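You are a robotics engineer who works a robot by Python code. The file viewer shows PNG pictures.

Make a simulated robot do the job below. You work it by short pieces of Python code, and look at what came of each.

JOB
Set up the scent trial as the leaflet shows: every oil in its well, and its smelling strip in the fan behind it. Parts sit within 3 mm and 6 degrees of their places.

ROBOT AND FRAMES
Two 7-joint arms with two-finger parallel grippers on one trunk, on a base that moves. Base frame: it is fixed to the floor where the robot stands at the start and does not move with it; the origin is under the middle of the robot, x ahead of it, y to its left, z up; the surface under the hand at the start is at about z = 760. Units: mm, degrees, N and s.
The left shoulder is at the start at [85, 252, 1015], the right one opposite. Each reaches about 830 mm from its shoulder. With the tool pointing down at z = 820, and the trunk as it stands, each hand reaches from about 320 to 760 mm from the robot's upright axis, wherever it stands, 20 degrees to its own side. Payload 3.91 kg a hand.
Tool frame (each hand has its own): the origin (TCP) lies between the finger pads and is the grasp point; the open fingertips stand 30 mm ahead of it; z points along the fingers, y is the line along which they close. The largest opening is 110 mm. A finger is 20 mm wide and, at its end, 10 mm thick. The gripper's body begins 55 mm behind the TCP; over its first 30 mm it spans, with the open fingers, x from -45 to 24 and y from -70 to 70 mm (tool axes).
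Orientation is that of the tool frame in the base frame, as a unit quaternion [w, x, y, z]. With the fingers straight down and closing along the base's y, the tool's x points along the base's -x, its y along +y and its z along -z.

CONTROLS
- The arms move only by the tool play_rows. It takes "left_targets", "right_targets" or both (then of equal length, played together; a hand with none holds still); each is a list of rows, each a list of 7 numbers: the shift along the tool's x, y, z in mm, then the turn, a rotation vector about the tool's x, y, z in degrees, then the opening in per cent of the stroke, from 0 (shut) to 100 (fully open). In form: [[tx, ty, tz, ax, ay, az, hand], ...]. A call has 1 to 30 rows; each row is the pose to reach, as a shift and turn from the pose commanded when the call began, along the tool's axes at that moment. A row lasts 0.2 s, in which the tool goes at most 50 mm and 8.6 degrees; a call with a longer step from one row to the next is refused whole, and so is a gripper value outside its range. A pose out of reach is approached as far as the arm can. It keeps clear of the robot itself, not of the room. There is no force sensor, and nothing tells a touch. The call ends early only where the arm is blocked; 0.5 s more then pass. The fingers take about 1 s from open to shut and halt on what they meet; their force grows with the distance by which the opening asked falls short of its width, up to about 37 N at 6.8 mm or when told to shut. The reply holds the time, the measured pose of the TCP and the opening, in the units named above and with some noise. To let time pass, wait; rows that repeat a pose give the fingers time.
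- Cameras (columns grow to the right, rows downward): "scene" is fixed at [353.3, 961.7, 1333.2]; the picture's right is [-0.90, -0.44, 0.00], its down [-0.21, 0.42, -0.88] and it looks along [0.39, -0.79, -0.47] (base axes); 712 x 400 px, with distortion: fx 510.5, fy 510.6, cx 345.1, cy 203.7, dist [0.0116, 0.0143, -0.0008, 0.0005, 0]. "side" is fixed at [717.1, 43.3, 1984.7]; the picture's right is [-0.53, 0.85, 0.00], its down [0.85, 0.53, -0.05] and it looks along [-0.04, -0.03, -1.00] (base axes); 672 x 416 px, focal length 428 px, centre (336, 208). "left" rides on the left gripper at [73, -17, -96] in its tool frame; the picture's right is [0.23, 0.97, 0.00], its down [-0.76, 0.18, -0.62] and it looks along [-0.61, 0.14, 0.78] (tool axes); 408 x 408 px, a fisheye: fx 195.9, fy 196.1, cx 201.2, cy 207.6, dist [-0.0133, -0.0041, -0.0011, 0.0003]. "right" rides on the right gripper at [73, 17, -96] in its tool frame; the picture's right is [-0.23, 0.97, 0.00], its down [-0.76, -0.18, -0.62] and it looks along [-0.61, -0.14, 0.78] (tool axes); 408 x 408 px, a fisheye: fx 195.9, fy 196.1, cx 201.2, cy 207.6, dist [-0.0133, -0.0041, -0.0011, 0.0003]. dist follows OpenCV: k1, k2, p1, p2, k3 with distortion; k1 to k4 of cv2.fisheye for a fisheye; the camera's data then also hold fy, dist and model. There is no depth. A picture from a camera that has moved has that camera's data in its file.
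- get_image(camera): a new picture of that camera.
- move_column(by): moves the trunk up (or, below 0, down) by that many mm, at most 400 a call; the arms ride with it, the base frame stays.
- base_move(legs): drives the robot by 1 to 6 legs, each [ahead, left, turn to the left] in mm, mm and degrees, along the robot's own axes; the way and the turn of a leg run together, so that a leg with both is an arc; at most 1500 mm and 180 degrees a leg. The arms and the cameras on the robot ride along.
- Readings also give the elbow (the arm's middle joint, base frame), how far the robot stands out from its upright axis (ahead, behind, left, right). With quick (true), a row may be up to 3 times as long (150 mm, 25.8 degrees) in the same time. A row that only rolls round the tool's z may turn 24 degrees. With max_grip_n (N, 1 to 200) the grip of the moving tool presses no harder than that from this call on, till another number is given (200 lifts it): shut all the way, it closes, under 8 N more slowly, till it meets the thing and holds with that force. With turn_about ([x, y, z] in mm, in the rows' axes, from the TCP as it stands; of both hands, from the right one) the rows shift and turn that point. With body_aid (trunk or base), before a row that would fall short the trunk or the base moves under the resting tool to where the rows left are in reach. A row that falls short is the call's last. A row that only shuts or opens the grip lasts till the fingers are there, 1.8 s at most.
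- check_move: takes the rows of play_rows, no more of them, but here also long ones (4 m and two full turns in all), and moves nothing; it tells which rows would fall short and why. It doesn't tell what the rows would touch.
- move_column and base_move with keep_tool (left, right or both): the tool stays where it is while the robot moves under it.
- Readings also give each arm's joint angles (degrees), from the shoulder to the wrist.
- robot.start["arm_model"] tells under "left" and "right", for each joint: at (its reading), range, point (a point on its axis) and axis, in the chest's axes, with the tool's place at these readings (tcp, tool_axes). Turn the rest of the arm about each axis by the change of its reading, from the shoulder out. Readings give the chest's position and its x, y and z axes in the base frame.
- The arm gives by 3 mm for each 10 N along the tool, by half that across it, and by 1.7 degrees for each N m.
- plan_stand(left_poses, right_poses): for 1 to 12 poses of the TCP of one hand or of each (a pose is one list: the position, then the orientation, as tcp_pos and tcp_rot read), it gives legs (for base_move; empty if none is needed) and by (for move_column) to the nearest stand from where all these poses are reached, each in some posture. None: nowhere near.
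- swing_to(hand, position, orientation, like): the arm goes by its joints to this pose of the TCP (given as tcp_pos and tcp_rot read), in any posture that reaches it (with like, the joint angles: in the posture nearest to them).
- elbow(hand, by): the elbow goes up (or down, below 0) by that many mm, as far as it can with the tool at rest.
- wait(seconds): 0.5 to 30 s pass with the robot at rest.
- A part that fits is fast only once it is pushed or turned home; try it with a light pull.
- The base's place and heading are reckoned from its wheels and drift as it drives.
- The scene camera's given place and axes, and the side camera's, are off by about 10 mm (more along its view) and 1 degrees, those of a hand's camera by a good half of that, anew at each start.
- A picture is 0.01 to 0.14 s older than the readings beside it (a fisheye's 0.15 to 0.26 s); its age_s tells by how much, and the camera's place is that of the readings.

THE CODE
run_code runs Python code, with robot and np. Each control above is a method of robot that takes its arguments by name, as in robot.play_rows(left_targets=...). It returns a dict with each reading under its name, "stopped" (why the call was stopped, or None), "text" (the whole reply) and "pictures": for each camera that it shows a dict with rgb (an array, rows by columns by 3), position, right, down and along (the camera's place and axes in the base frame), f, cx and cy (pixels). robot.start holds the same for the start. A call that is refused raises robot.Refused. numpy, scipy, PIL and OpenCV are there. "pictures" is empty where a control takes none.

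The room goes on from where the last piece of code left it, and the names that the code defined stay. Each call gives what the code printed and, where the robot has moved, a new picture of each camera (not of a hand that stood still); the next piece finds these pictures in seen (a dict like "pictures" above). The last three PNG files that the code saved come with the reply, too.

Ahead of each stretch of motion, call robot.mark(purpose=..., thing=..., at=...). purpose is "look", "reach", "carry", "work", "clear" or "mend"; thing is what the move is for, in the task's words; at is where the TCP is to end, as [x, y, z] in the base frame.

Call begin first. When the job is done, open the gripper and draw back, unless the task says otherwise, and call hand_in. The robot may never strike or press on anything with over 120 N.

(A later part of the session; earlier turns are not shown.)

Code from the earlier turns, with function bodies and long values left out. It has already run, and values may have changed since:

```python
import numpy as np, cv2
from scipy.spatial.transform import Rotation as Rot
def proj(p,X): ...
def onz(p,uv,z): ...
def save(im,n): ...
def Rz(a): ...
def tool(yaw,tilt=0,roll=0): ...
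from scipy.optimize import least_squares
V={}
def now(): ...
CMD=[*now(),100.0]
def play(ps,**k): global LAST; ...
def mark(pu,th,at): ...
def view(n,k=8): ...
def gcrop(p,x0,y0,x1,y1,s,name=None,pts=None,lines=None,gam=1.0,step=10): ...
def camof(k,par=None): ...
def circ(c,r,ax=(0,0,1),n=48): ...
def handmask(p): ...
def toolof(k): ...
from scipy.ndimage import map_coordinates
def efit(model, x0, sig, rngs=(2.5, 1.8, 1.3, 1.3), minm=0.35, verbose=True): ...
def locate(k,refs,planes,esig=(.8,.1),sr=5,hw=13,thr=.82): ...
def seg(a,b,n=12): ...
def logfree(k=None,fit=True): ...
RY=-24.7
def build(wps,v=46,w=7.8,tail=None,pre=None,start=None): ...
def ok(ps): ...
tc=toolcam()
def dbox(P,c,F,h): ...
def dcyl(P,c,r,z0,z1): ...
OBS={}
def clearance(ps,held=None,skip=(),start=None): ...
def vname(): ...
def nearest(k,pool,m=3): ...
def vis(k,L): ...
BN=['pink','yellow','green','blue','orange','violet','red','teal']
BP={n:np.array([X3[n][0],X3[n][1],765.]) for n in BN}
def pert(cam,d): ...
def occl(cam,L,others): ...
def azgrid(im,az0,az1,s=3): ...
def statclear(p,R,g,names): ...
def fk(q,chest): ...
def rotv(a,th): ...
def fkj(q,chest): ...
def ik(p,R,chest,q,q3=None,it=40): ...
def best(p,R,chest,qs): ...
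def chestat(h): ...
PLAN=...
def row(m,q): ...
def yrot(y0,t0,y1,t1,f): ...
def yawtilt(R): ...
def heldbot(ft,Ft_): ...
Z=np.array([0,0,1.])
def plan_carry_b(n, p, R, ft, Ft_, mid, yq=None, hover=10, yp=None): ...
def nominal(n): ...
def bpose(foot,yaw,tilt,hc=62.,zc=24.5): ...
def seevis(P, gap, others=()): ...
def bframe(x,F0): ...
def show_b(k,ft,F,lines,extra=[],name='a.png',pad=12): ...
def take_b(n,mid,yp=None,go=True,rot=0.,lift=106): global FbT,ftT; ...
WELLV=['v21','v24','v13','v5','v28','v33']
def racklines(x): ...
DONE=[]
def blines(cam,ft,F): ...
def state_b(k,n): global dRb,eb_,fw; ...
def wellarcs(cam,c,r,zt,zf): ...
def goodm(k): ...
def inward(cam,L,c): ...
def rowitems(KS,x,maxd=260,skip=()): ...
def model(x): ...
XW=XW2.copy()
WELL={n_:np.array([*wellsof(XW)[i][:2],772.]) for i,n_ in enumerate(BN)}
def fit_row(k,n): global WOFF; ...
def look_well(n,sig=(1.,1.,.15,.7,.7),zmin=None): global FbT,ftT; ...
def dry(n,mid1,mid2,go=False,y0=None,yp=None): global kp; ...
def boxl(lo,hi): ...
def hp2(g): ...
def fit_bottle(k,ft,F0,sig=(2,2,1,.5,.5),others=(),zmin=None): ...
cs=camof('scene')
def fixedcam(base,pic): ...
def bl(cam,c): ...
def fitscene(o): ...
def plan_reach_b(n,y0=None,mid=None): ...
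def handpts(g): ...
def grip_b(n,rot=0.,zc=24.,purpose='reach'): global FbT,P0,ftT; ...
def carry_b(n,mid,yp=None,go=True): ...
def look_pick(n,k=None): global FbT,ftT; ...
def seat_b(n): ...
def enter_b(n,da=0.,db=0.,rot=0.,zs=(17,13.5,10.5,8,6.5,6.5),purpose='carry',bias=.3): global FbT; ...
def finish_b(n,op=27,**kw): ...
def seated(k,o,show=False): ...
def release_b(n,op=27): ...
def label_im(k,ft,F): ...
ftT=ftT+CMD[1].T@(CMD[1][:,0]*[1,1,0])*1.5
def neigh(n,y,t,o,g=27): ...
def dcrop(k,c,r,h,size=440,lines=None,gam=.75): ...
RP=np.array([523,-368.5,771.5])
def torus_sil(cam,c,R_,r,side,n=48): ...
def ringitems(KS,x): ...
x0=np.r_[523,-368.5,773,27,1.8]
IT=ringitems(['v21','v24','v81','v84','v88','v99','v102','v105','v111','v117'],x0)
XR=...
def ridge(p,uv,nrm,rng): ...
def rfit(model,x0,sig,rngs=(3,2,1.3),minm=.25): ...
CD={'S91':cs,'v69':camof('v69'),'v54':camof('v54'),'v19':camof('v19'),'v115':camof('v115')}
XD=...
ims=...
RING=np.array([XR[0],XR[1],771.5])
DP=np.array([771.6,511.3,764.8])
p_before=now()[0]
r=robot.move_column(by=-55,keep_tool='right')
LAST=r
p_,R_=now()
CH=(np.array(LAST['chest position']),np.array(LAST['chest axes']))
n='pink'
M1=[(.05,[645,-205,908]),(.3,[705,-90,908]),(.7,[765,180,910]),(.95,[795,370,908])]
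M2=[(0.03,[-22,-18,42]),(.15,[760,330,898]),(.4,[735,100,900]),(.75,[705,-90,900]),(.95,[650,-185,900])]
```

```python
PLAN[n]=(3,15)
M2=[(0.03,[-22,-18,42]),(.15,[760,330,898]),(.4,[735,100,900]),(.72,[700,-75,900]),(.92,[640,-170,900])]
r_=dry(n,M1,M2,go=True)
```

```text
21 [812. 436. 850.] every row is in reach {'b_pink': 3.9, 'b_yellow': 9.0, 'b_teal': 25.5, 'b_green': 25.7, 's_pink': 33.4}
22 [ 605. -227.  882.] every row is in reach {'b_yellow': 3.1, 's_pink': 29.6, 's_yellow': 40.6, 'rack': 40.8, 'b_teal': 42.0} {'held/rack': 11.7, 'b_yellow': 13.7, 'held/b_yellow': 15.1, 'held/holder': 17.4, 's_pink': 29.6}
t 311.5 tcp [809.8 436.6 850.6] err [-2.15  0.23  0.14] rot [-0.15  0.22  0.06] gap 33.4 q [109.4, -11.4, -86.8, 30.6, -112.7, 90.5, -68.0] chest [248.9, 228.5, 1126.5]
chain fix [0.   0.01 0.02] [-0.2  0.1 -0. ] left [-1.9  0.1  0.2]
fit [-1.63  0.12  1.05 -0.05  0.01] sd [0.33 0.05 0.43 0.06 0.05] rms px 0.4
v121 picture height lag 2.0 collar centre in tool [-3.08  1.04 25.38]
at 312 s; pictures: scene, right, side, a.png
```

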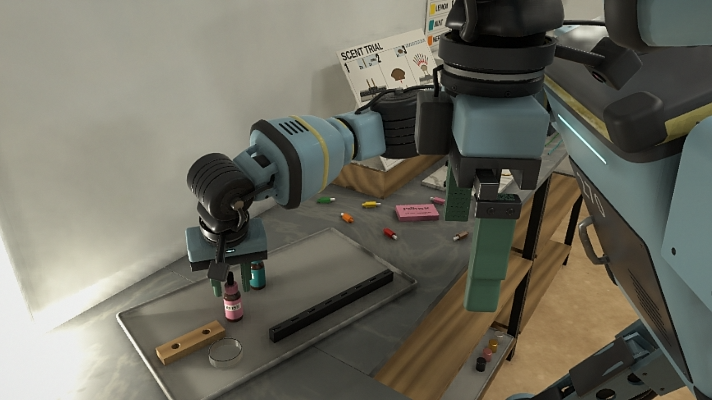

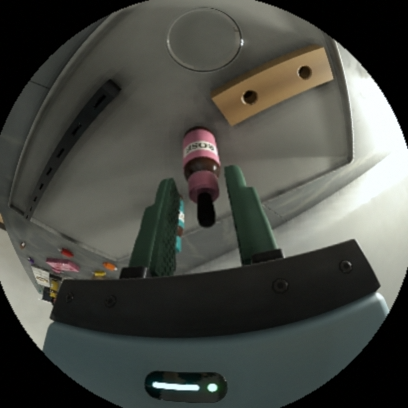

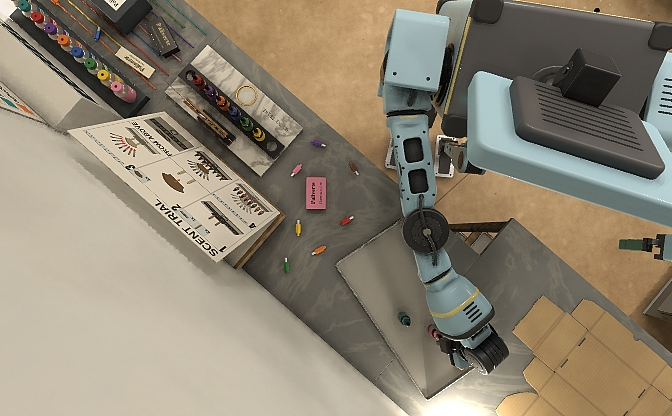

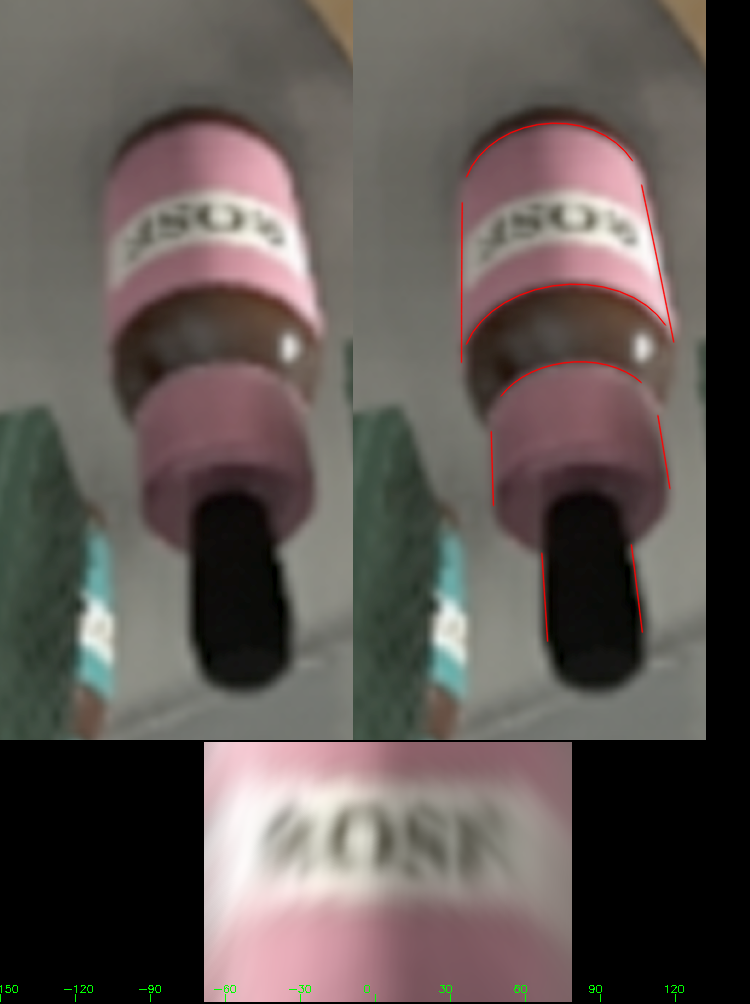

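```python
ftT=ftT+CMD[1].T@(CMD[1][:,0]*[1,1,0])*1.5
if grip_b(n,2.5) and carry_b(n,M2): logfree(); kh=look_well(n,(1,1,.15,.4,.4))
```

```text
t 312.4 tcp [811.8 436.4 850.2] err [-1.77  0.43  0.18] rot [-0.13  0.21 -0.08] gap 19.2 q [109.4, -12.2, -86.8, 28.8, -112.7, 90.2, -69.0] chest [248.7, 228.5, 1126.5]
t 313.4 tcp [812.2 435.4 872.4] err [-1.38 -0.55 -1.58] rot [-0.12  0.03  0.03] gap 19.2 q [111.4, -10.3, -86.2, 32.6, -111.9, 92.5, -67.7] chest [248.8, 228.6, 1126.5]
fit [-0.12 -0.08 -0.   -0.35  0.8 ] sd [0.09 0.05 0.03 0.09 0.18] rms px 0.38
v122 collar [-0.4  0.1 24.2] tilt change [-0.3  0.8 -0. ]
20 1 every row is in reach {'held/rack': 9.2, 'b_yellow': 12.4, 'held/b_yellow': 15.1, 'held/holder': 27.2, 'held/b_teal': 29.4}
t 318.0 tcp [ 602.9 -226.   878.9] err [-2.03  0.87 -0.45] rot [ 0.12  0.19 -0.25] gap 19.1 q [103.7, 132.2, -95.6, 134.4, -101.7, 58.8, -152.6] chest [249.0, 228.6, 1125.7]
chain fix [ 0.01  0.01 -0.01] [-0.2  0.2 -0. ] left [-1.8  0.7 -0.5]
fit [ 0.15  0.05  0.    0.32 -0.48] sd [0.09 0.06 0.02 0.12 0.18] rms px 0.47
slab {'v120': 10, 'v114': 10, 'v108': 6, 'v5': 2} tabR 0 tabM {'v120': 8, 'v114': 4} 
v123 [ 0.22 -0.83 -0.35 -0.1   0.05  0.01]
v123 foot vs well (a,b,z) [-2.84 -0.83 21.13] turn needed [ 0.21 -0.76  0.24] collar [-0.2  0.  24.1]
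few rims
at 318 s; pictures: scene, right, side, a.png
```

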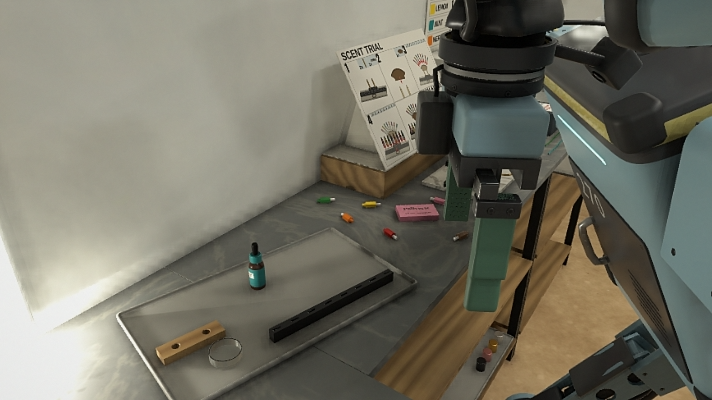

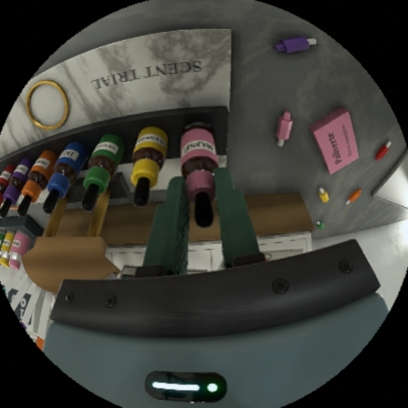

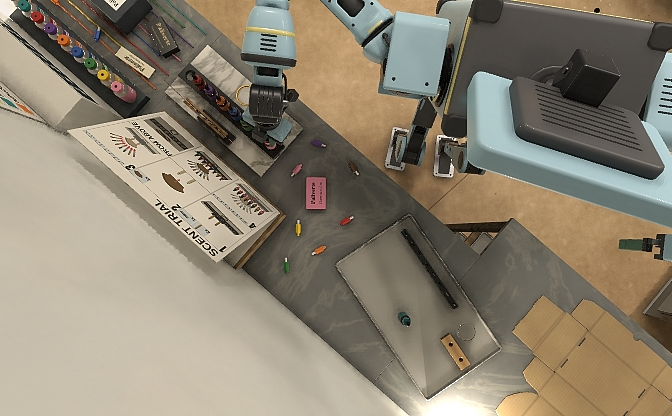

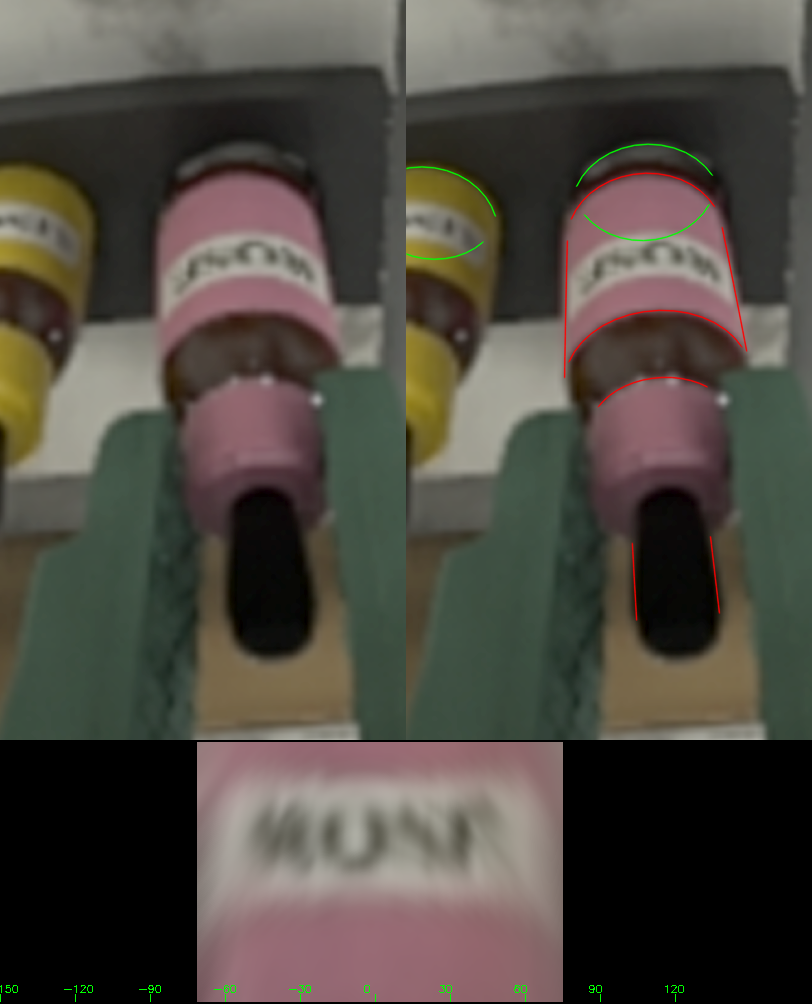

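```python
k=finish_b(n,op=26.5,bias=.4)
```

```text
t 319.4 tcp [ 605.3 -227.5  863. ] err [-0.84 -0.86 -1.67] rot [0.21 0.07 0.07] gap 19.1 q [105.0, 131.4, -99.8, 133.4, -104.7, 56.2, -152.6] chest [248.3, 227.9, 1126.5]
fit [ 0.  0.  0.  0. -0.] sd [0.08 0.06 0.02 0.03 0.03] rms px 0.5
slab {'v120': 10, 'v114': 9, 'v108': 6, 'v5': 3} tabR 0 tabM {'v120': 8, 'v114': 3} 
v124 [-0.38  0.06  1.01 -0.01  0.02  0.04]
v124 foot vs well (a,b,z) [ 0.27 -0.08  6.68] turn needed [-0.19  0.15 -0.34] collar [-0.2  0.  24.1]
few rims
t 320.3 tcp [ 605.9 -227.1  857.7] err [-0.21 -0.47  1.32] rot [ 0.04 -0.03  0.08] gap 19.1 q [104.9, 130.8, -100.8, 133.2, -105.8, 55.3, -151.9] chest [247.8, 228.2, 1126.6]
fit [-0.01 -0.01  0.    0.   -0.  ] sd [0.08 0.06 0.02 0.03 0.03] rms px 0.47
slab {'v120': 11, 'v114': 9, 'v108': 6, 'v5': 2} tabR 0 tabM {'v120': 7, 'v114': 3} 
v125 [-0.81  0.17 -0.15  0.09  0.02  0.05]
v125 foot vs well (a,b,z) [0.52 0.51 0.21] turn needed [-0.11  0.24 -0.36] collar [-0.2  0.  24.1]
few rims
t 321.9 tcp [ 605.7 -225.9  904.3] err [-0.43  0.7  -0.9 ] rot [ 0.12 -0.03 -0.  ] gap 26.1 q [104.6, 133.7, -91.0, 134.9, -97.6, 61.9, -155.0] chest [248.8, 227.9, 1127.4]
slab {'v120': 18, 'v114': 15, 'v108': 8, 'v5': 2} tabR 0 tabM {'v120': 8, 'v114': 2} 
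v126 [-0.24  0.49 -1.76 -0.01  0.12 -0.  ]
fit [ 0.   -0.37  1.17  0.   -0.  ] sd [0.03 0.06 0.17 0.04 0.05] rms px 0.66
v126 pink seated foot [-0.01  0.37  1.17]
at 322 s; pictures: scene, right, side, a.png
```

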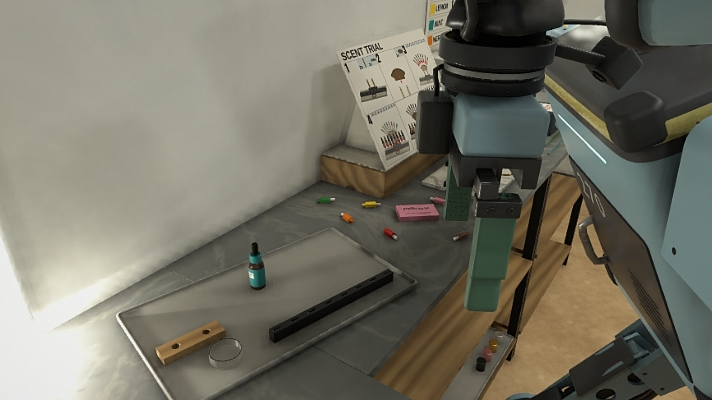

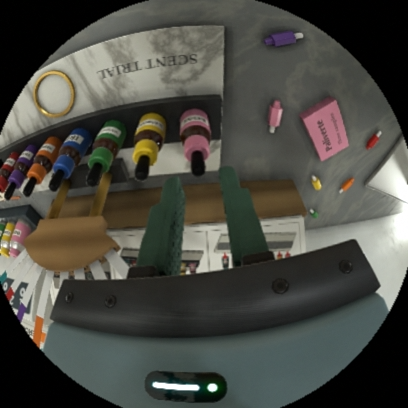

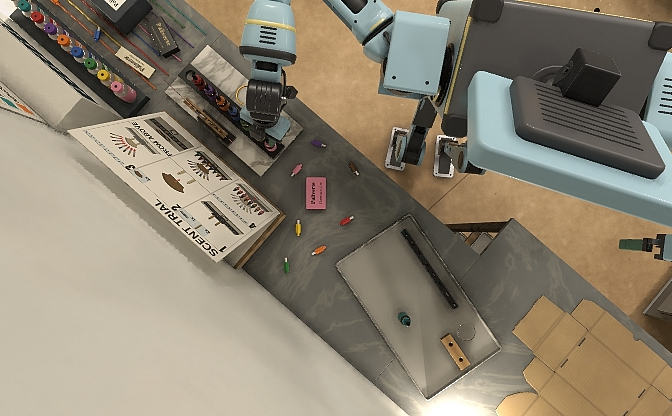

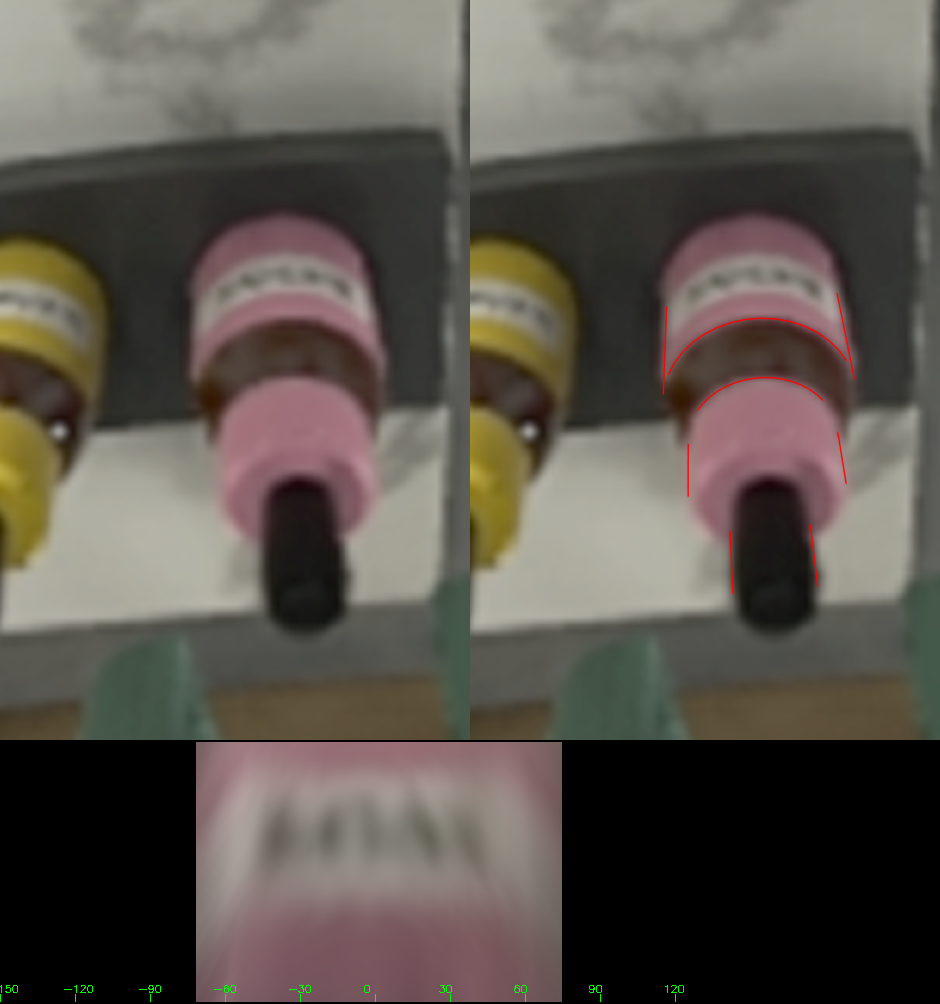

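```python
cam=camof('v121')
x=rfit(lambda x:[('v121',cam,circ(x[:3],23.95,n=80))],[771.6,511.3,777],[4,4,4],rngs=(5,3,2,1.3))
hb=lambda x:[seg(np.r_[x[:2],x[2]]+Rz(x[3])@[a0*x[4],b0*x[5],0],np.r_[x[:2],x[2]]+Rz(x[3])@[a1*x[4],b1*x[5],0],24) for a0,b0,a1,b1 in[(1,-.9,1,.9),(-1,-.9,-1,.9),(-.8,-1,.8,-1),(-.8,1,.8,1)]]
for uv in[(211,96),(231,126),(333,79),(324,45)]: print(onz(cam,np.array(uv,float),775).round(1))
save(gcrop(V['v121'],150,0,350,140,6,gam=.8,lines=[proj(cam,circ(x,23.95))]+[proj(cam,l) for l in hb([835.7,514.5,775,RY,15,48])]),'a.png')
```

```text
rfit [772.18 511.06 778.34] sd [0.07 0.04 0.22] used [61]
[800.6 475.4 775. ]
[829.5 461.1 775. ]
[872.2 553.8 775. ]
[843.5 568.5 775. ]
at 322 s; pictures: a.png
```

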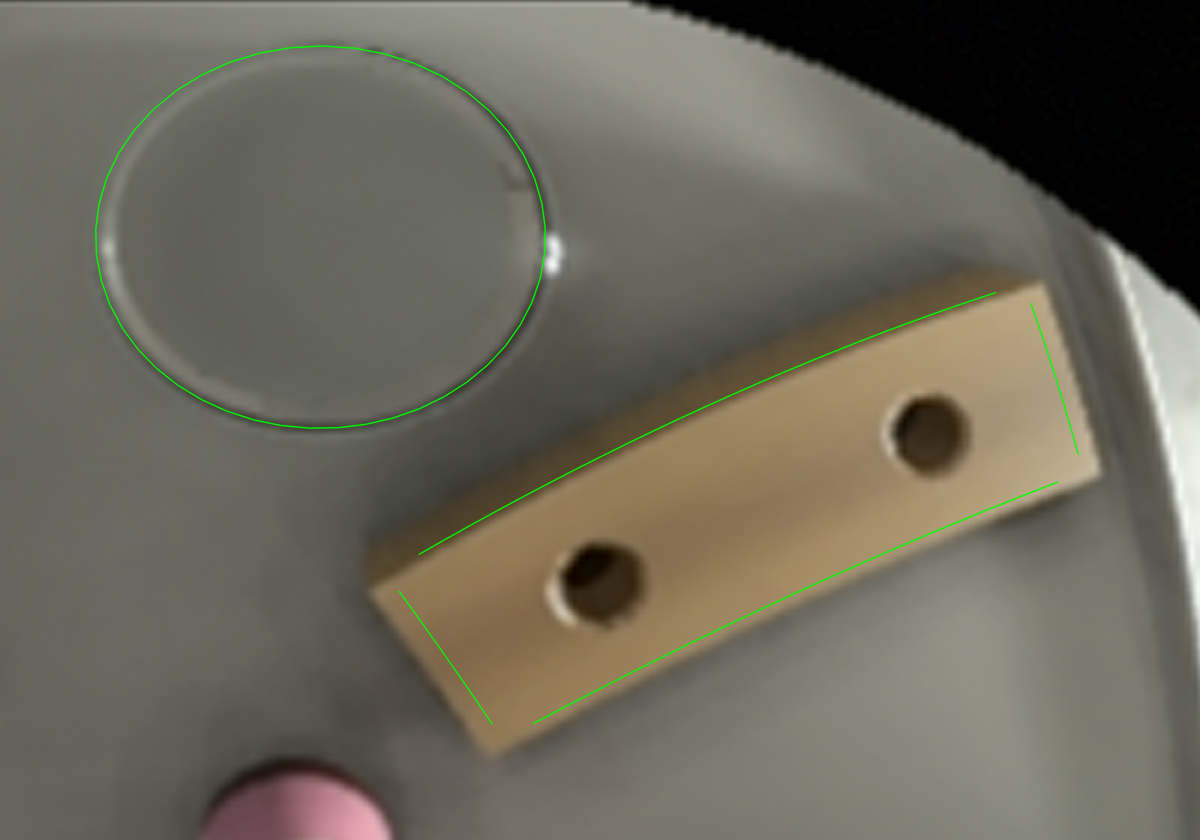

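```python
OBS['holder']=lambda P:dbox(P,np.array([836.4,514.7,771.5]),Rz(RY),[16.2,51.5,8])
DP=np.array([771.9,511.2,764.8])
def dpose(foot,yaw,tilt,low=5.2):
    # the fingers' lowest corner stands 'low' above the dish's foot; their middle line passes the dish's axis at the wall's upper part
    R=tool(yaw,tilt); he=low+10*np.sin(np.radians(tilt)); e_=np.array(foot,float)+[0,0,he]+R[:,2]*[1,1,0]*3; return e_-R[:,2]*30,R
BOT=['b_'+o for o in BN if o!='teal']
for t in(10,14,18):
    print('tilt',t)
    for y in(0,8,15,22):
        m,q,_=best(*dpose(DP,y,t),CH,[100,-8,-90,40,-118,75,-115]); print('  pick',y,row(m,q),'holder',round(statclear(*dpose(DP,y,t),60,['holder']),1))
    for y in(-60,-45,-30,-15):
        m,q,_=best(*dpose(RING,y,t),CH,[90,125,-105,120,-95,40,-140]); print('  place',y,row(m,q),'bottles',round(statclear(*dpose(RING,y,t),57,BOT),1),'rack',round(statclear(*dpose(RING,y,t),57,['rack']),1))
```

```text
tilt 10
  pick 0  -2 [105, -26, -90, 11, -107, 74, -119] holder 17.9
  pick 8   2 [105, -20, -90, 21, -108, 75, -121] holder 12.5
  pick 15   5 [105, -18, -90, 26, -108, 74, -126] holder 7.8
  pick 22   7 [105, -16, -90, 29, -107, 74, -132] holder 4.4
  place -60  20 [30, 127, -90, 117, -96, 0, -92] bottles 9.4 rack 3.6
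  place -45  20 [26, 127, -90, 116, -99, -7, -103] bottles 15.4 rack 9.3
  place -30  20 [22, 126, -90, 115, -103, -13, -113] bottles 25.1 rack 17.0
  place -15  21 [19, 126, -90, 114, -107, -19, -123] bottles 35.6 rack 26.4
tilt 14
  pick 0   4 [105, -19, -90, 27, -114, 76, -108] holder 17.8
  pick 8   7 [105, -15, -90, 33, -114, 75, -113] holder 12.5
  pick 15   9 [104, -13, -90, 37, -113, 74, -119] holder 7.7
  pick 22  11 [104, -11, -90, 40, -113, 73, -125] holder 4.3
  place -60  18 [4, 129, -80, 120, -64, -19, -114] bottles 11.6 rack 3.6
  place -45  20 [23, 127, -90, 119, -64, -12, -138] bottles 17.5 rack 9.2
  place -30  20 [18, 126, -90, 118, -82, -19, -134] bottles 26.5 rack 17.0
  place -15  21 [14, 126, -90, 115, -92, -26, -138] bottles 35.6 rack 26.3
tilt 18
  pick 0   6 [104, -16, -90, 35, -119, 76, -102] holder 17.8
  pick 8  10 [104, -13, -90, 40, -119, 75, -108] holder 12.5
  pick 15  12 [104, -11, -90, 44, -119, 74, -114] holder 7.7
  pick 22  14 [104, -9, -90, 47, -118, 72, -120] holder 4.3
  place -60  18 [53, 128, -100, 123, -140, 18, -57] bottles 12.0 rack 3.6
  place -45  18 [-4, 128, -80, 122, -62, -32, -130] bottles 17.5 rack 9.2
  place -30  21 [14, 126, -90, 120, -71, -26, -144] bottles 26.5 rack 17.0
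  place -15  22 [9, 125, -90, 117, -83, -33, -146] bottles 35.6 rack 26.3
at 322 s; pictures: none, as the robot has not moved
```

```python
OBS['vials']=lambda P:dbox(P,np.array([700,-20,772.]),np.eye(3),[200,135,8])
OBS['slab']=lambda P:dbox(P,np.r_[XW[:2],767.5],Rz(XW[3]),[95,184,4.2])
def helddish(ft,F): return (ft+np.vstack([circ([0,0,z],r,n=17) for z,r in[(0,25),(14,25),(0,12)]])@F.T,50.)
gp,Rp=dpose(DP,12,14,3.8); hp=gp+Z*16; ya,ta=yawtilt(CMD[1])
w=[(np.array([650,-165,908.]),yrot(ya,ta,12,14,.1),None),(np.array([705,-60,905.]),yrot(ya,ta,12,14,.3),40),(np.array([722,200,885.]),yrot(ya,ta,12,14,.7),62),(np.array([752,450,850.]),Rp,62),(hp+[-2,-6,13],Rp,62)]
ps=build(w,tail=(hp,Rp,62,12)); t1=ok(ps+[(gp,Rp,56)]); c1=clearance(ps); print(len(ps),gp.round(1),t1[:300],c1,clearance([(gp,Rp,62/1.1)],start=[hp,Rp,62/1.1]))
def plan_carry_d(p,R,ft,F,yq,hover=12):
    y0,t0=yawtilt(R); Fw=R@F; ax=np.cross(Fw[:,2],Z); Rl=Rot.from_rotvec(ax).as_matrix()@R; Rq=Rz(yq-y0)@Rl; h=RING+Z*hover-Rq@ft; y1,t1=yawtilt(Rq); dz=-(Rq@ft)[2]
    w=[(np.array([q[0],q[1],q[2]+dz]),yrot(y0,t0,y1,t1,f)) for f,q in[(0.02,[p[0]-6,p[1]-22,798]),(.1,[742,400,806]),(.35,[715,150,802]),(.55,[680,-20,800]),(.75,[590,-140,798]),(.9,[532,-250,796])]]+[(h+[0,12,10],Rq)]
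    return build(w,v=42,tail=(h,Rq,None,9),start=[p,R,CMD[2]]),h,Rq
ftD=Rp.T@(DP-gp); FD=Rp.T@np.eye(3)
ps2,h,Rq=plan_carry_d(gp+Z*15,Rp,ftD,FD,-40); ps2=[(a,b,50/1.1) for a,b,c in ps2]
t2=ok(ps[1::2]+[(gp,Rp,50)]+ps2[1::2]+[ps2[-1],(h-Z*13,Rq,50)]); print(len(ps2),h.round(),t2[:400],clearance(ps2,helddish(ftD,FD),skip=('dish',),start=[gp+Z*15,Rp,45]))
```

```text
20 [765.5 509.8 800.1] every row is in reach {'dish': 8.8, 'b_pink': 10.2, 'holder': 13.8, 'table': 20.6, 'b_yellow': 23.8} {'table': 4.6, 'dish': 6.0, 'holder': 9.6, 'striprack': 31.6, 'b_teal': 100.9}
26 [ 518. -364.  819.] right hand would fall short: row 20, 21 (row 20: joint 4 at its end (1 is at the shoulder); short by 76.0 mm and 5.0 degrees; another posture of the arm reaches the last pose; with body_aid the robot looks for a place from which the rows are in reach) {'held/slab': 11.8, 'held/rack': 12.8, 'held/striprack': 14.2, 'rack': 15.2, 'slab': 15.6}
at 322 s; pictures: scene, side
```

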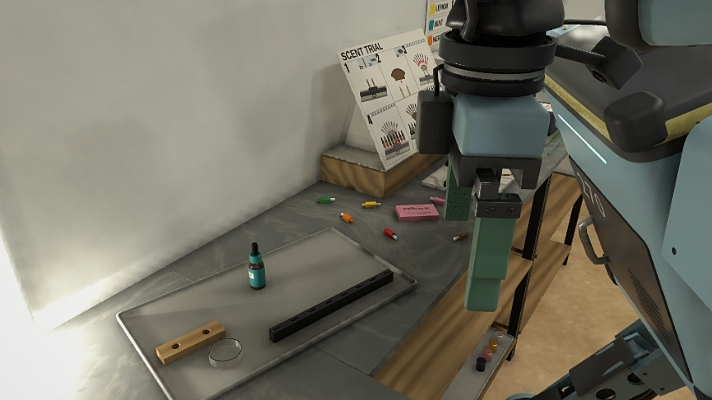

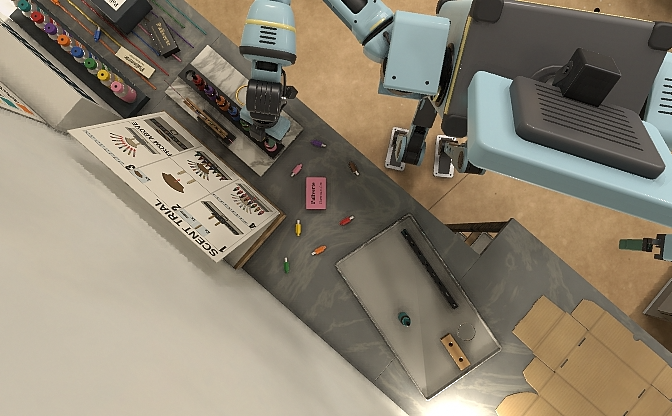

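```python
def plan_carry_d(p,R,ft,F,yq,hover=12):
    y0,t0=yawtilt(R); Fw=R@F; ax=np.cross(Fw[:,2],Z); Rl=Rot.from_rotvec(ax).as_matrix()@R; Rq=Rz(yq-y0)@Rl; h=RING+Z*hover-Rq@ft; y1,t1=yawtilt(Rq); w=[]
    for f,q in[(0.02,[p[0],p[1]-22,798]),(.1,[748,400,806]),(.4,[722,150,802]),(.7,[690,-30,798]),(.92,[635,-130,796]),(1,[574,-186,796]),(1,[539,-255,795])]:
        Ri=yrot(y0,t0,y1,t1,f); w.append((np.array(q)-Ri@ft,Ri))
    w.append((h+[0,12,9],Rq))
    return build(w,v=42,tail=(h,Rq,None,9),start=[p,R,CMD[2]]),h,Rq
ps2,h,Rq=plan_carry_d(gp+Z*15,Rp,ftD,FD,-42); ps2=[(a,b,50/1.1) for a,b,c in ps2]
t2=ok([ps[3],ps[6],ps[10],ps[15],(gp,Rp,50)]+ps2[2:]+[(h-Z*13,Rq,50)]); c2=clearance(ps2,helddish(ftD,FD),skip=('dish',),start=[gp+Z*15,Rp,45]); print(len(ps2),h.round(),t2[:400],c2)
print([int(ik(a,b,CH,[100,100,-95,125,-105,50,-120],-95)[0][3]) for a,b,c in ps2[10:]])
print(clearance(ps2,helddish(ftD,FD),skip=('dish','slab','rack','striprack','table','vials','holder'),start=[gp+Z*15,Rp,45]))
```

```text
26 [ 518. -364.  819.] right hand would fall short: row 22 (row 22: joint 4 at its end (1 is at the shoulder); short by 42.0 mm and 2.0 degrees; another posture of the arm reaches the last pose; with body_aid the robot looks for a place from which the rows are in reach) {'held/rack': 11.1, 'held/slab': 11.8, 'held/b_pink': 13.2, 'held/striprack': 13.8, 'rack': 14.5}
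[128, 131, 133, 135, 137, 139, 140, 143, 144, 142, 138, 132, 125, 122, 121, 119]
{'held/b_pink': 13.2, 'b_pink': 19.5, 'b_blue': 20.6, 'b_green': 23.6, 'b_yellow': 25.5}
at 322 s; pictures: scene, side
```

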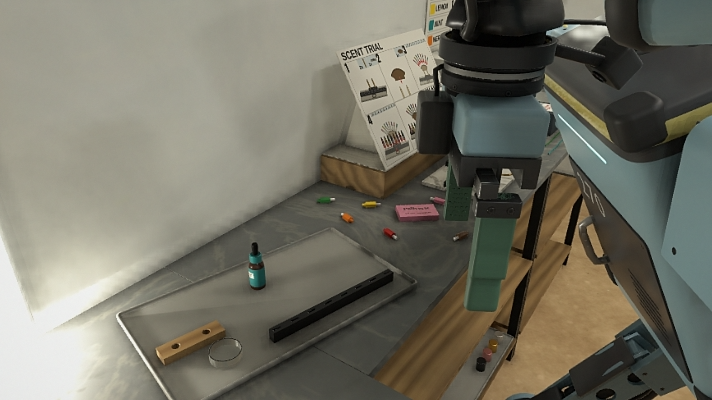

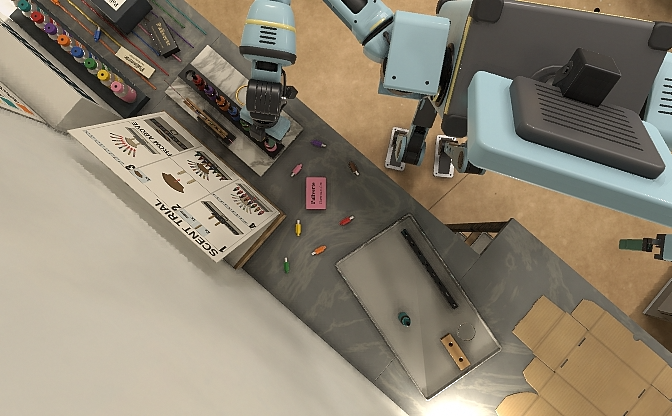

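```python
def plan_carry_d(p,R,ft,F,yq,hover=12):
    y0,t0=yawtilt(R); Fw=R@F; ax=np.cross(Fw[:,2],Z); Rl=Rot.from_rotvec(ax).as_matrix()@R; Rq=Rz(yq-y0)@Rl; h=RING+Z*hover-Rq@ft; y1,t1=yawtilt(Rq); w=[]
    for f,dt,q in[(0.02,0,[p[0],p[1]-22,798]),(.1,0,[748,400,806]),(.4,0,[722,150,802]),(.7,4,[690,-30,800]),(.92,8,[635,-130,800]),(1,9,[572,-184,800]),(1,6,[537,-255,797])]:
        Ri=yrot(y0,t0-dt,y1,t1-dt,f); w.append((np.array(q)-Ri@ft,Ri))
    w.append((h+[0,12,9],Rq))
    return build(w,v=42,tail=(h,Rq,None,9),start=[p,R,CMD[2]]),h,Rq
ps2,h,Rq=plan_carry_d(gp+Z*15,Rp,ftD,FD,-42); ps2=[(a,b,50/1.1) for a,b,c in ps2]
t2=ok([ps[3],ps[6],ps[10],ps[15],(gp,Rp,50)]+ps2[2:]+[(h-Z*13,Rq,50)]); c2=clearance(ps2,helddish(ftD,FD),skip=('dish',),start=[gp+Z*15,Rp,45]); print(len(ps2),h.round(),t2[:400],c2)
def fit_dish(k,ft,F,sig=(3,3,3,.2,.2),show='a.png'):
    gap=V[k]['gap']; t=np.linspace(0,2*np.pi,97); C=np.c_[23.95*np.cos(t),23.95*np.sin(t),0*t+13.8]; m=seevis(ft+C@F.T,gap); runs=[r_ for r_ in np.split(np.arange(97),np.where(np.diff(m))[0]+1) if m[r_[0]] and len(r_)>=4]
    def pose(x):
        F2=F@Rot.from_rotvec(np.radians([x[3],x[4],0])).as_matrix(); return ft+F@x[:3]+(F[:,2]-F2[:,2])*10,F2
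    def model(x):
        f,F2=pose(x); return [(k,tc,f+C[r_]@F2.T) for r_ in runs]
    x=rfit(model,np.zeros(5),sig,rngs=(4,3,2,1.3),minm=.15); f,F2=pose(x); return f,F2,[proj(tc,it[2]) for it in model(x)]
def show_d(k,f,F,L,extra=[]):
    B=(140,100,265,225); save(np.hstack([gcrop(V[k],*B,5.6,gam=.75),gcrop(V[k],*B,5.6,gam=.75,lines=[(l,(255,0,0)) for l in L]+[(proj(tc,f+circ([0,0,0],25)@F.T),(0,128,255))]+extra)]),'a.png')
if 'every' in t2 and 'every' in t1 and min(c2.values())>8:
    mark('reach','glass dish',gp); play(ps+[ps[-1]]*2); kp=vname(); view(kp); logfree(); pt,Rt=toolof(kp)
    ftT,FbT,L=fit_dish(kp,Rt.T@(DP-pt),Rt.T,(3,3,2,.1,.1)); print('dish in world',(pt+Rt@ftT).round(1)); show_d(kp,ftT,FbT,L)
```

```text
26 [ 518. -364.  819.] every row is in reach {'held/rack': 11.4, 'held/slab': 11.8, 'held/striprack': 13.8, 'held/b_pink': 14.1, 'rack': 14.5}
t 326.5 tcp [763.6 508.6 815.6] err [-1.87 -1.24 -0.54] rot [-0.11  0.16 -0.25] gap 62.1 q [104.7, -13.1, -87.1, 38.0, -115.6, 77.0, -115.9] chest [248.7, 227.8, 1127.9]
chain fix [-0.01  0.03  0.  ] [-0.4 -0.  -0.2] left [-1.5 -1.2 -0.3]
rfit [-0.09  0.2   2.    0.    0.04] sd [0.16 0.05 0.19 0.09 0.1 ] used [82]
dish in world [771.8 511.4 766.8]
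at 326 s; pictures: scene, right, side, a.png
```

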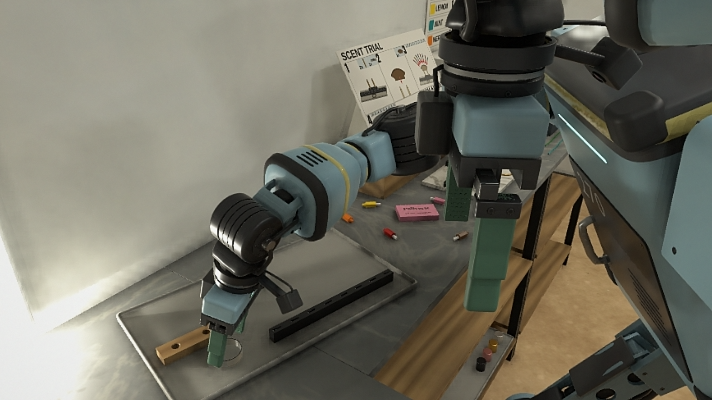

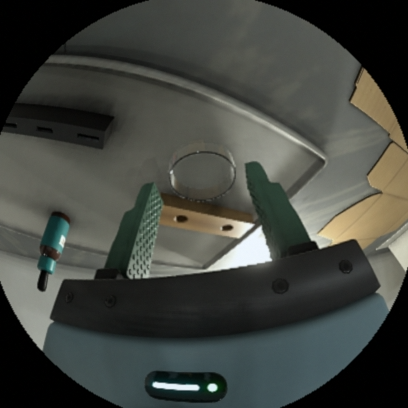

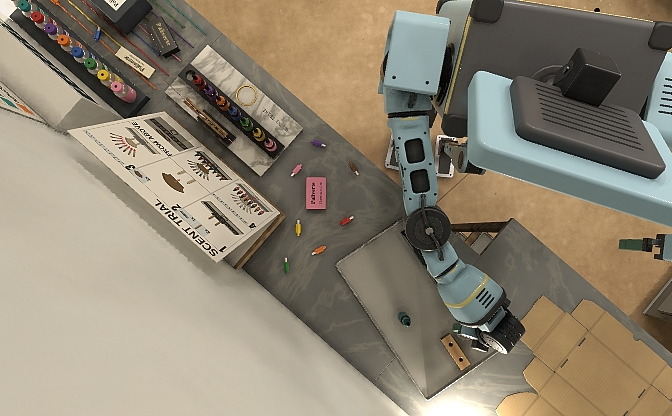

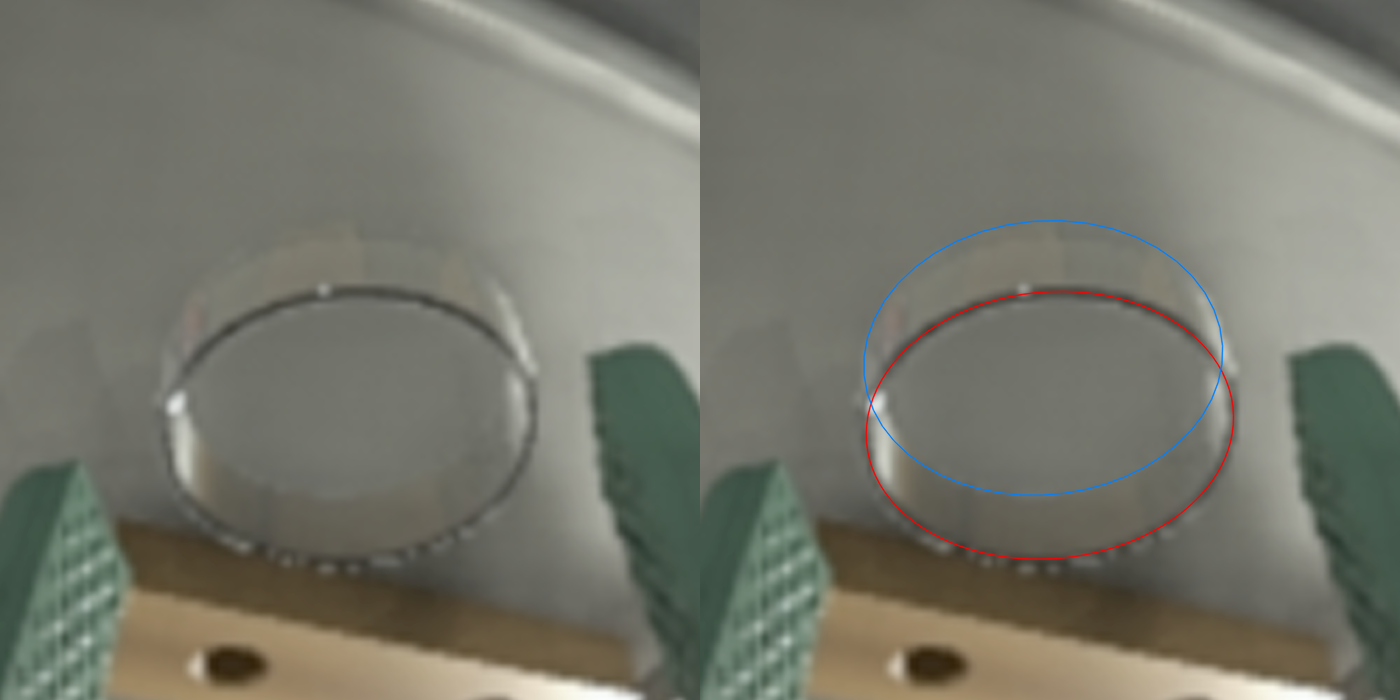

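```python
pt,Rt=toolof(kp); f2,F2,_=fit_dish(kp,Rt.T@(DP+Z*1.0-pt),Rt.T,(3,3,.02,.02,.02)); R=CMD[1]
d=R@(f2-ftD); p=CMD[0]+d; print(d.round(2))
mark('reach','glass dish',p)
play([(p+Z*11,R,61/1.1),(p+Z*4,R,60/1.1),(p,R,57/1.1),(p,R,45.3/1.1),(p,R,45.3/1.1)],max_grip_n=200); g0=LAST['right_finger_gap']; GD=45.3/1.1
if 46.3<g0<52:
    mark('carry','glass dish',p+Z*12); play([(p+Z*z,R,GD) for z in(3,8,12,12,12)])
    k=vname(); view(k); ftT,FbT,L=fit_dish(k,ftD,Rp.T,(2,1,1,1,1)); print('in hand',(ftT-ftD).round(2),'lean',np.degrees((CMD[1]@FbT)[:2,2]).round(1)); show_d(k,ftT,FbT,L)
```

```text
rfit [ 0.68  0.34  0.01  0.   -0.  ] sd [0.06 0.06 0.02 0.02 0.02] used [80]
[  2.67   1.72 -14.42]
t 328.3 tcp [767.1 511.  800.8] err [-0.75 -0.6  -0.7 ] rot [-0.06 -0.35 -0.08] gap 47.9 q [103.5, -15.1, -87.7, 33.5, -116.0, 74.6, -117.6] chest [248.7, 227.9, 1127.9]
t 329.4 tcp [766.5 511.2 812.4] err [-1.29 -0.31 -1.06] rot [-0.08 -0.32 -0.13] gap 47.9 q [104.7, -14.5, -87.3, 35.1, -115.5, 75.9, -117.1] chest [248.8, 227.9, 1127.9]
rfit [-1.86 -0.35  1.88  0.13  0.41] sd [0.26 0.05 0.23 0.2  0.29] used [16, 40, 12]
in hand [ 1.44  0.08 -2.3 ] lean [ 0.4 -0.1]
at 329 s; pictures: scene, right, side, a.png
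```

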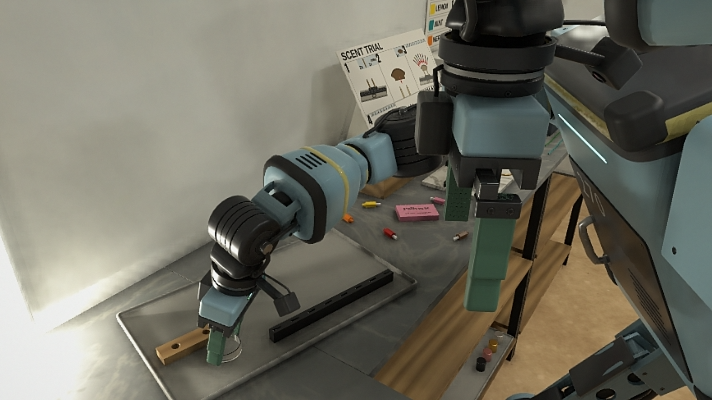

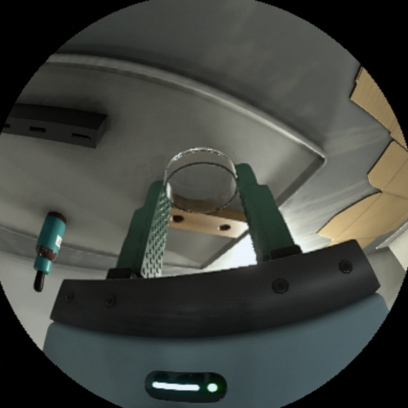

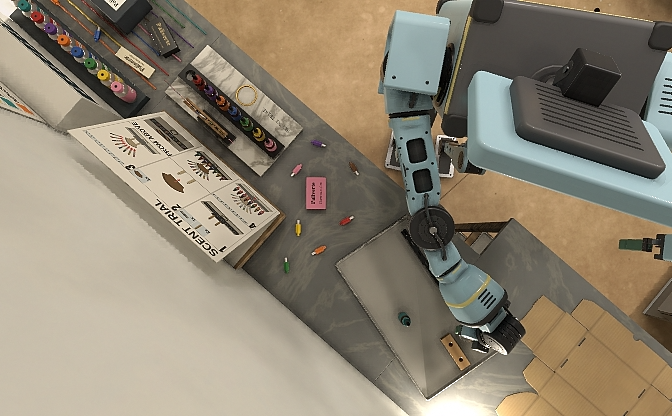

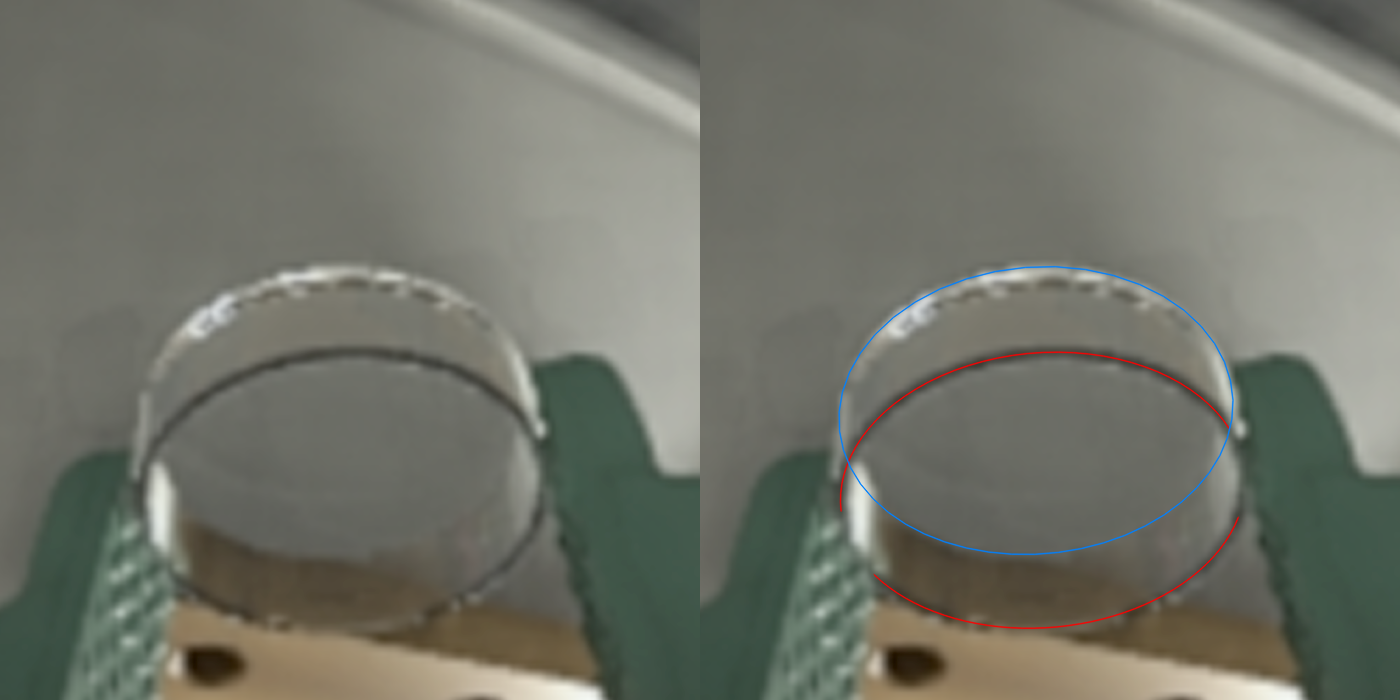

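```python
OBS.pop('dish',None)
ps2,h,Rq=plan_carry_d(CMD[0],CMD[1],ftT,FbT,-42); t2=ok(ps2+[(h-Z*13,Rq,GD)]); c2=clearance(ps2,helddish(ftT,FbT)); print(len(ps2),t2[:300],c2,set(round(x[2],3) for x in ps2))
def look_ring(sig=(.7,.5,.05,.3,.3)):
    global ftT,FbT,eb_,ROFF
    k=vname(); view(k); m=handmask(V[k]); cam=camof(k)
    try: ftT,FbT,L=fit_dish(k,ftT,FbT,sig)
    except Exception as ex: print(ex); L=[]
    m0=m.copy()
    cv2.fillConvexPoly(m,cv2.convexHull(proj(tc,ftT+np.vstack([circ([0,0,0],26),circ([0,0,14],26)])@FbT.T).astype(np.int32)),0)
    for o in DONE: cv2.fillConvexPoly(m,cv2.convexHull(proj(cam,WELL[o]+np.vstack([circ([0,0,12],16),circ([0,0,55],15),circ([0,0,92],7)])).astype(np.int32)),0)
    locate(k,nearest(k,WELLV,4),['slab','tabR','tabM'])
    V[k]['mask']=m0; IT=ringitems([k],XR); V[k]['mask']=m; cam=camof(k)
    print('ring',end=' '); ROFF=efit(lambda x:[(k_,cam,torus_sil(cam,XR[:3]+x,XR[3],XR[4],s_)[run],pol) for k_,_,s_,run,pol in IT],[0,0,0],[2,2,1],rngs=(3,2,1.3),minm=.2)
    pt,Rt=toolof(k); eb_=pt+Rt@ftT-RING-ROFF; print(k,'dish foot vs ring (x,y,z)',eb_.round(2),'lean',np.degrees((Rt@FbT)[:2,2]).round(1),'in hand',(ftT-ftD).round(2))
    show_d(k,ftT,FbT,L,[proj(cam,torus_sil(cam,XR[:3]+ROFF,XR[3],XR[4],s_)) for s_ in(1,-1)]); return k
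if 'every' in t2 and min(c2.values())>8:
    mark('carry','glass dish',h-Z*12); play(ps2+[ps2[-1]]*2); logfree(); kh=look_ring()
```

```text
26 every row is in reach {'held/rack': 11.4, 'held/slab': 11.8, 'rack': 12.2, 'slab': 13.5, 'held/b_pink': 14.2} {41.182}
t 335.1 tcp [ 520.  -365.9  817.3] err [ 0.98 -0.99  0.36] rot [-0.11  0.2   0.14] gap 47.9 q [88.9, 137.3, -109.8, 119.4, -105.3, 35.4, -125.5] chest [248.3, 228.4, 1125.2]
chain fix [-0.01  0.02  0.01] [-0.  -0.1  0.2] left [ 1.  -0.9  0.2]
rfit [-0.05 -0.18 -0.   -0.64  0.06] sd [0.1  0.09 0.05 0.33 0.22] used [6, 36, 13]
slab {'v84': 1, 'v88': 1, 'v102': 3, 'v21': 4} tabR {} tabM 0 
v129 [ 0.35 -1.19 -1.52  0.02  0.    0.03]
ring fit [-0.81  1.7   4.11] sd [0.22 0.31 0.61] rms px 0.63
v129 dish foot vs ring (x,y,z) [ 1.8  -3.99  6.7 ] lean [0.7 0.4] in hand [ 1.56 -0.19 -2.33]
at 335 s; pictures: scene, right, side, a.png
```

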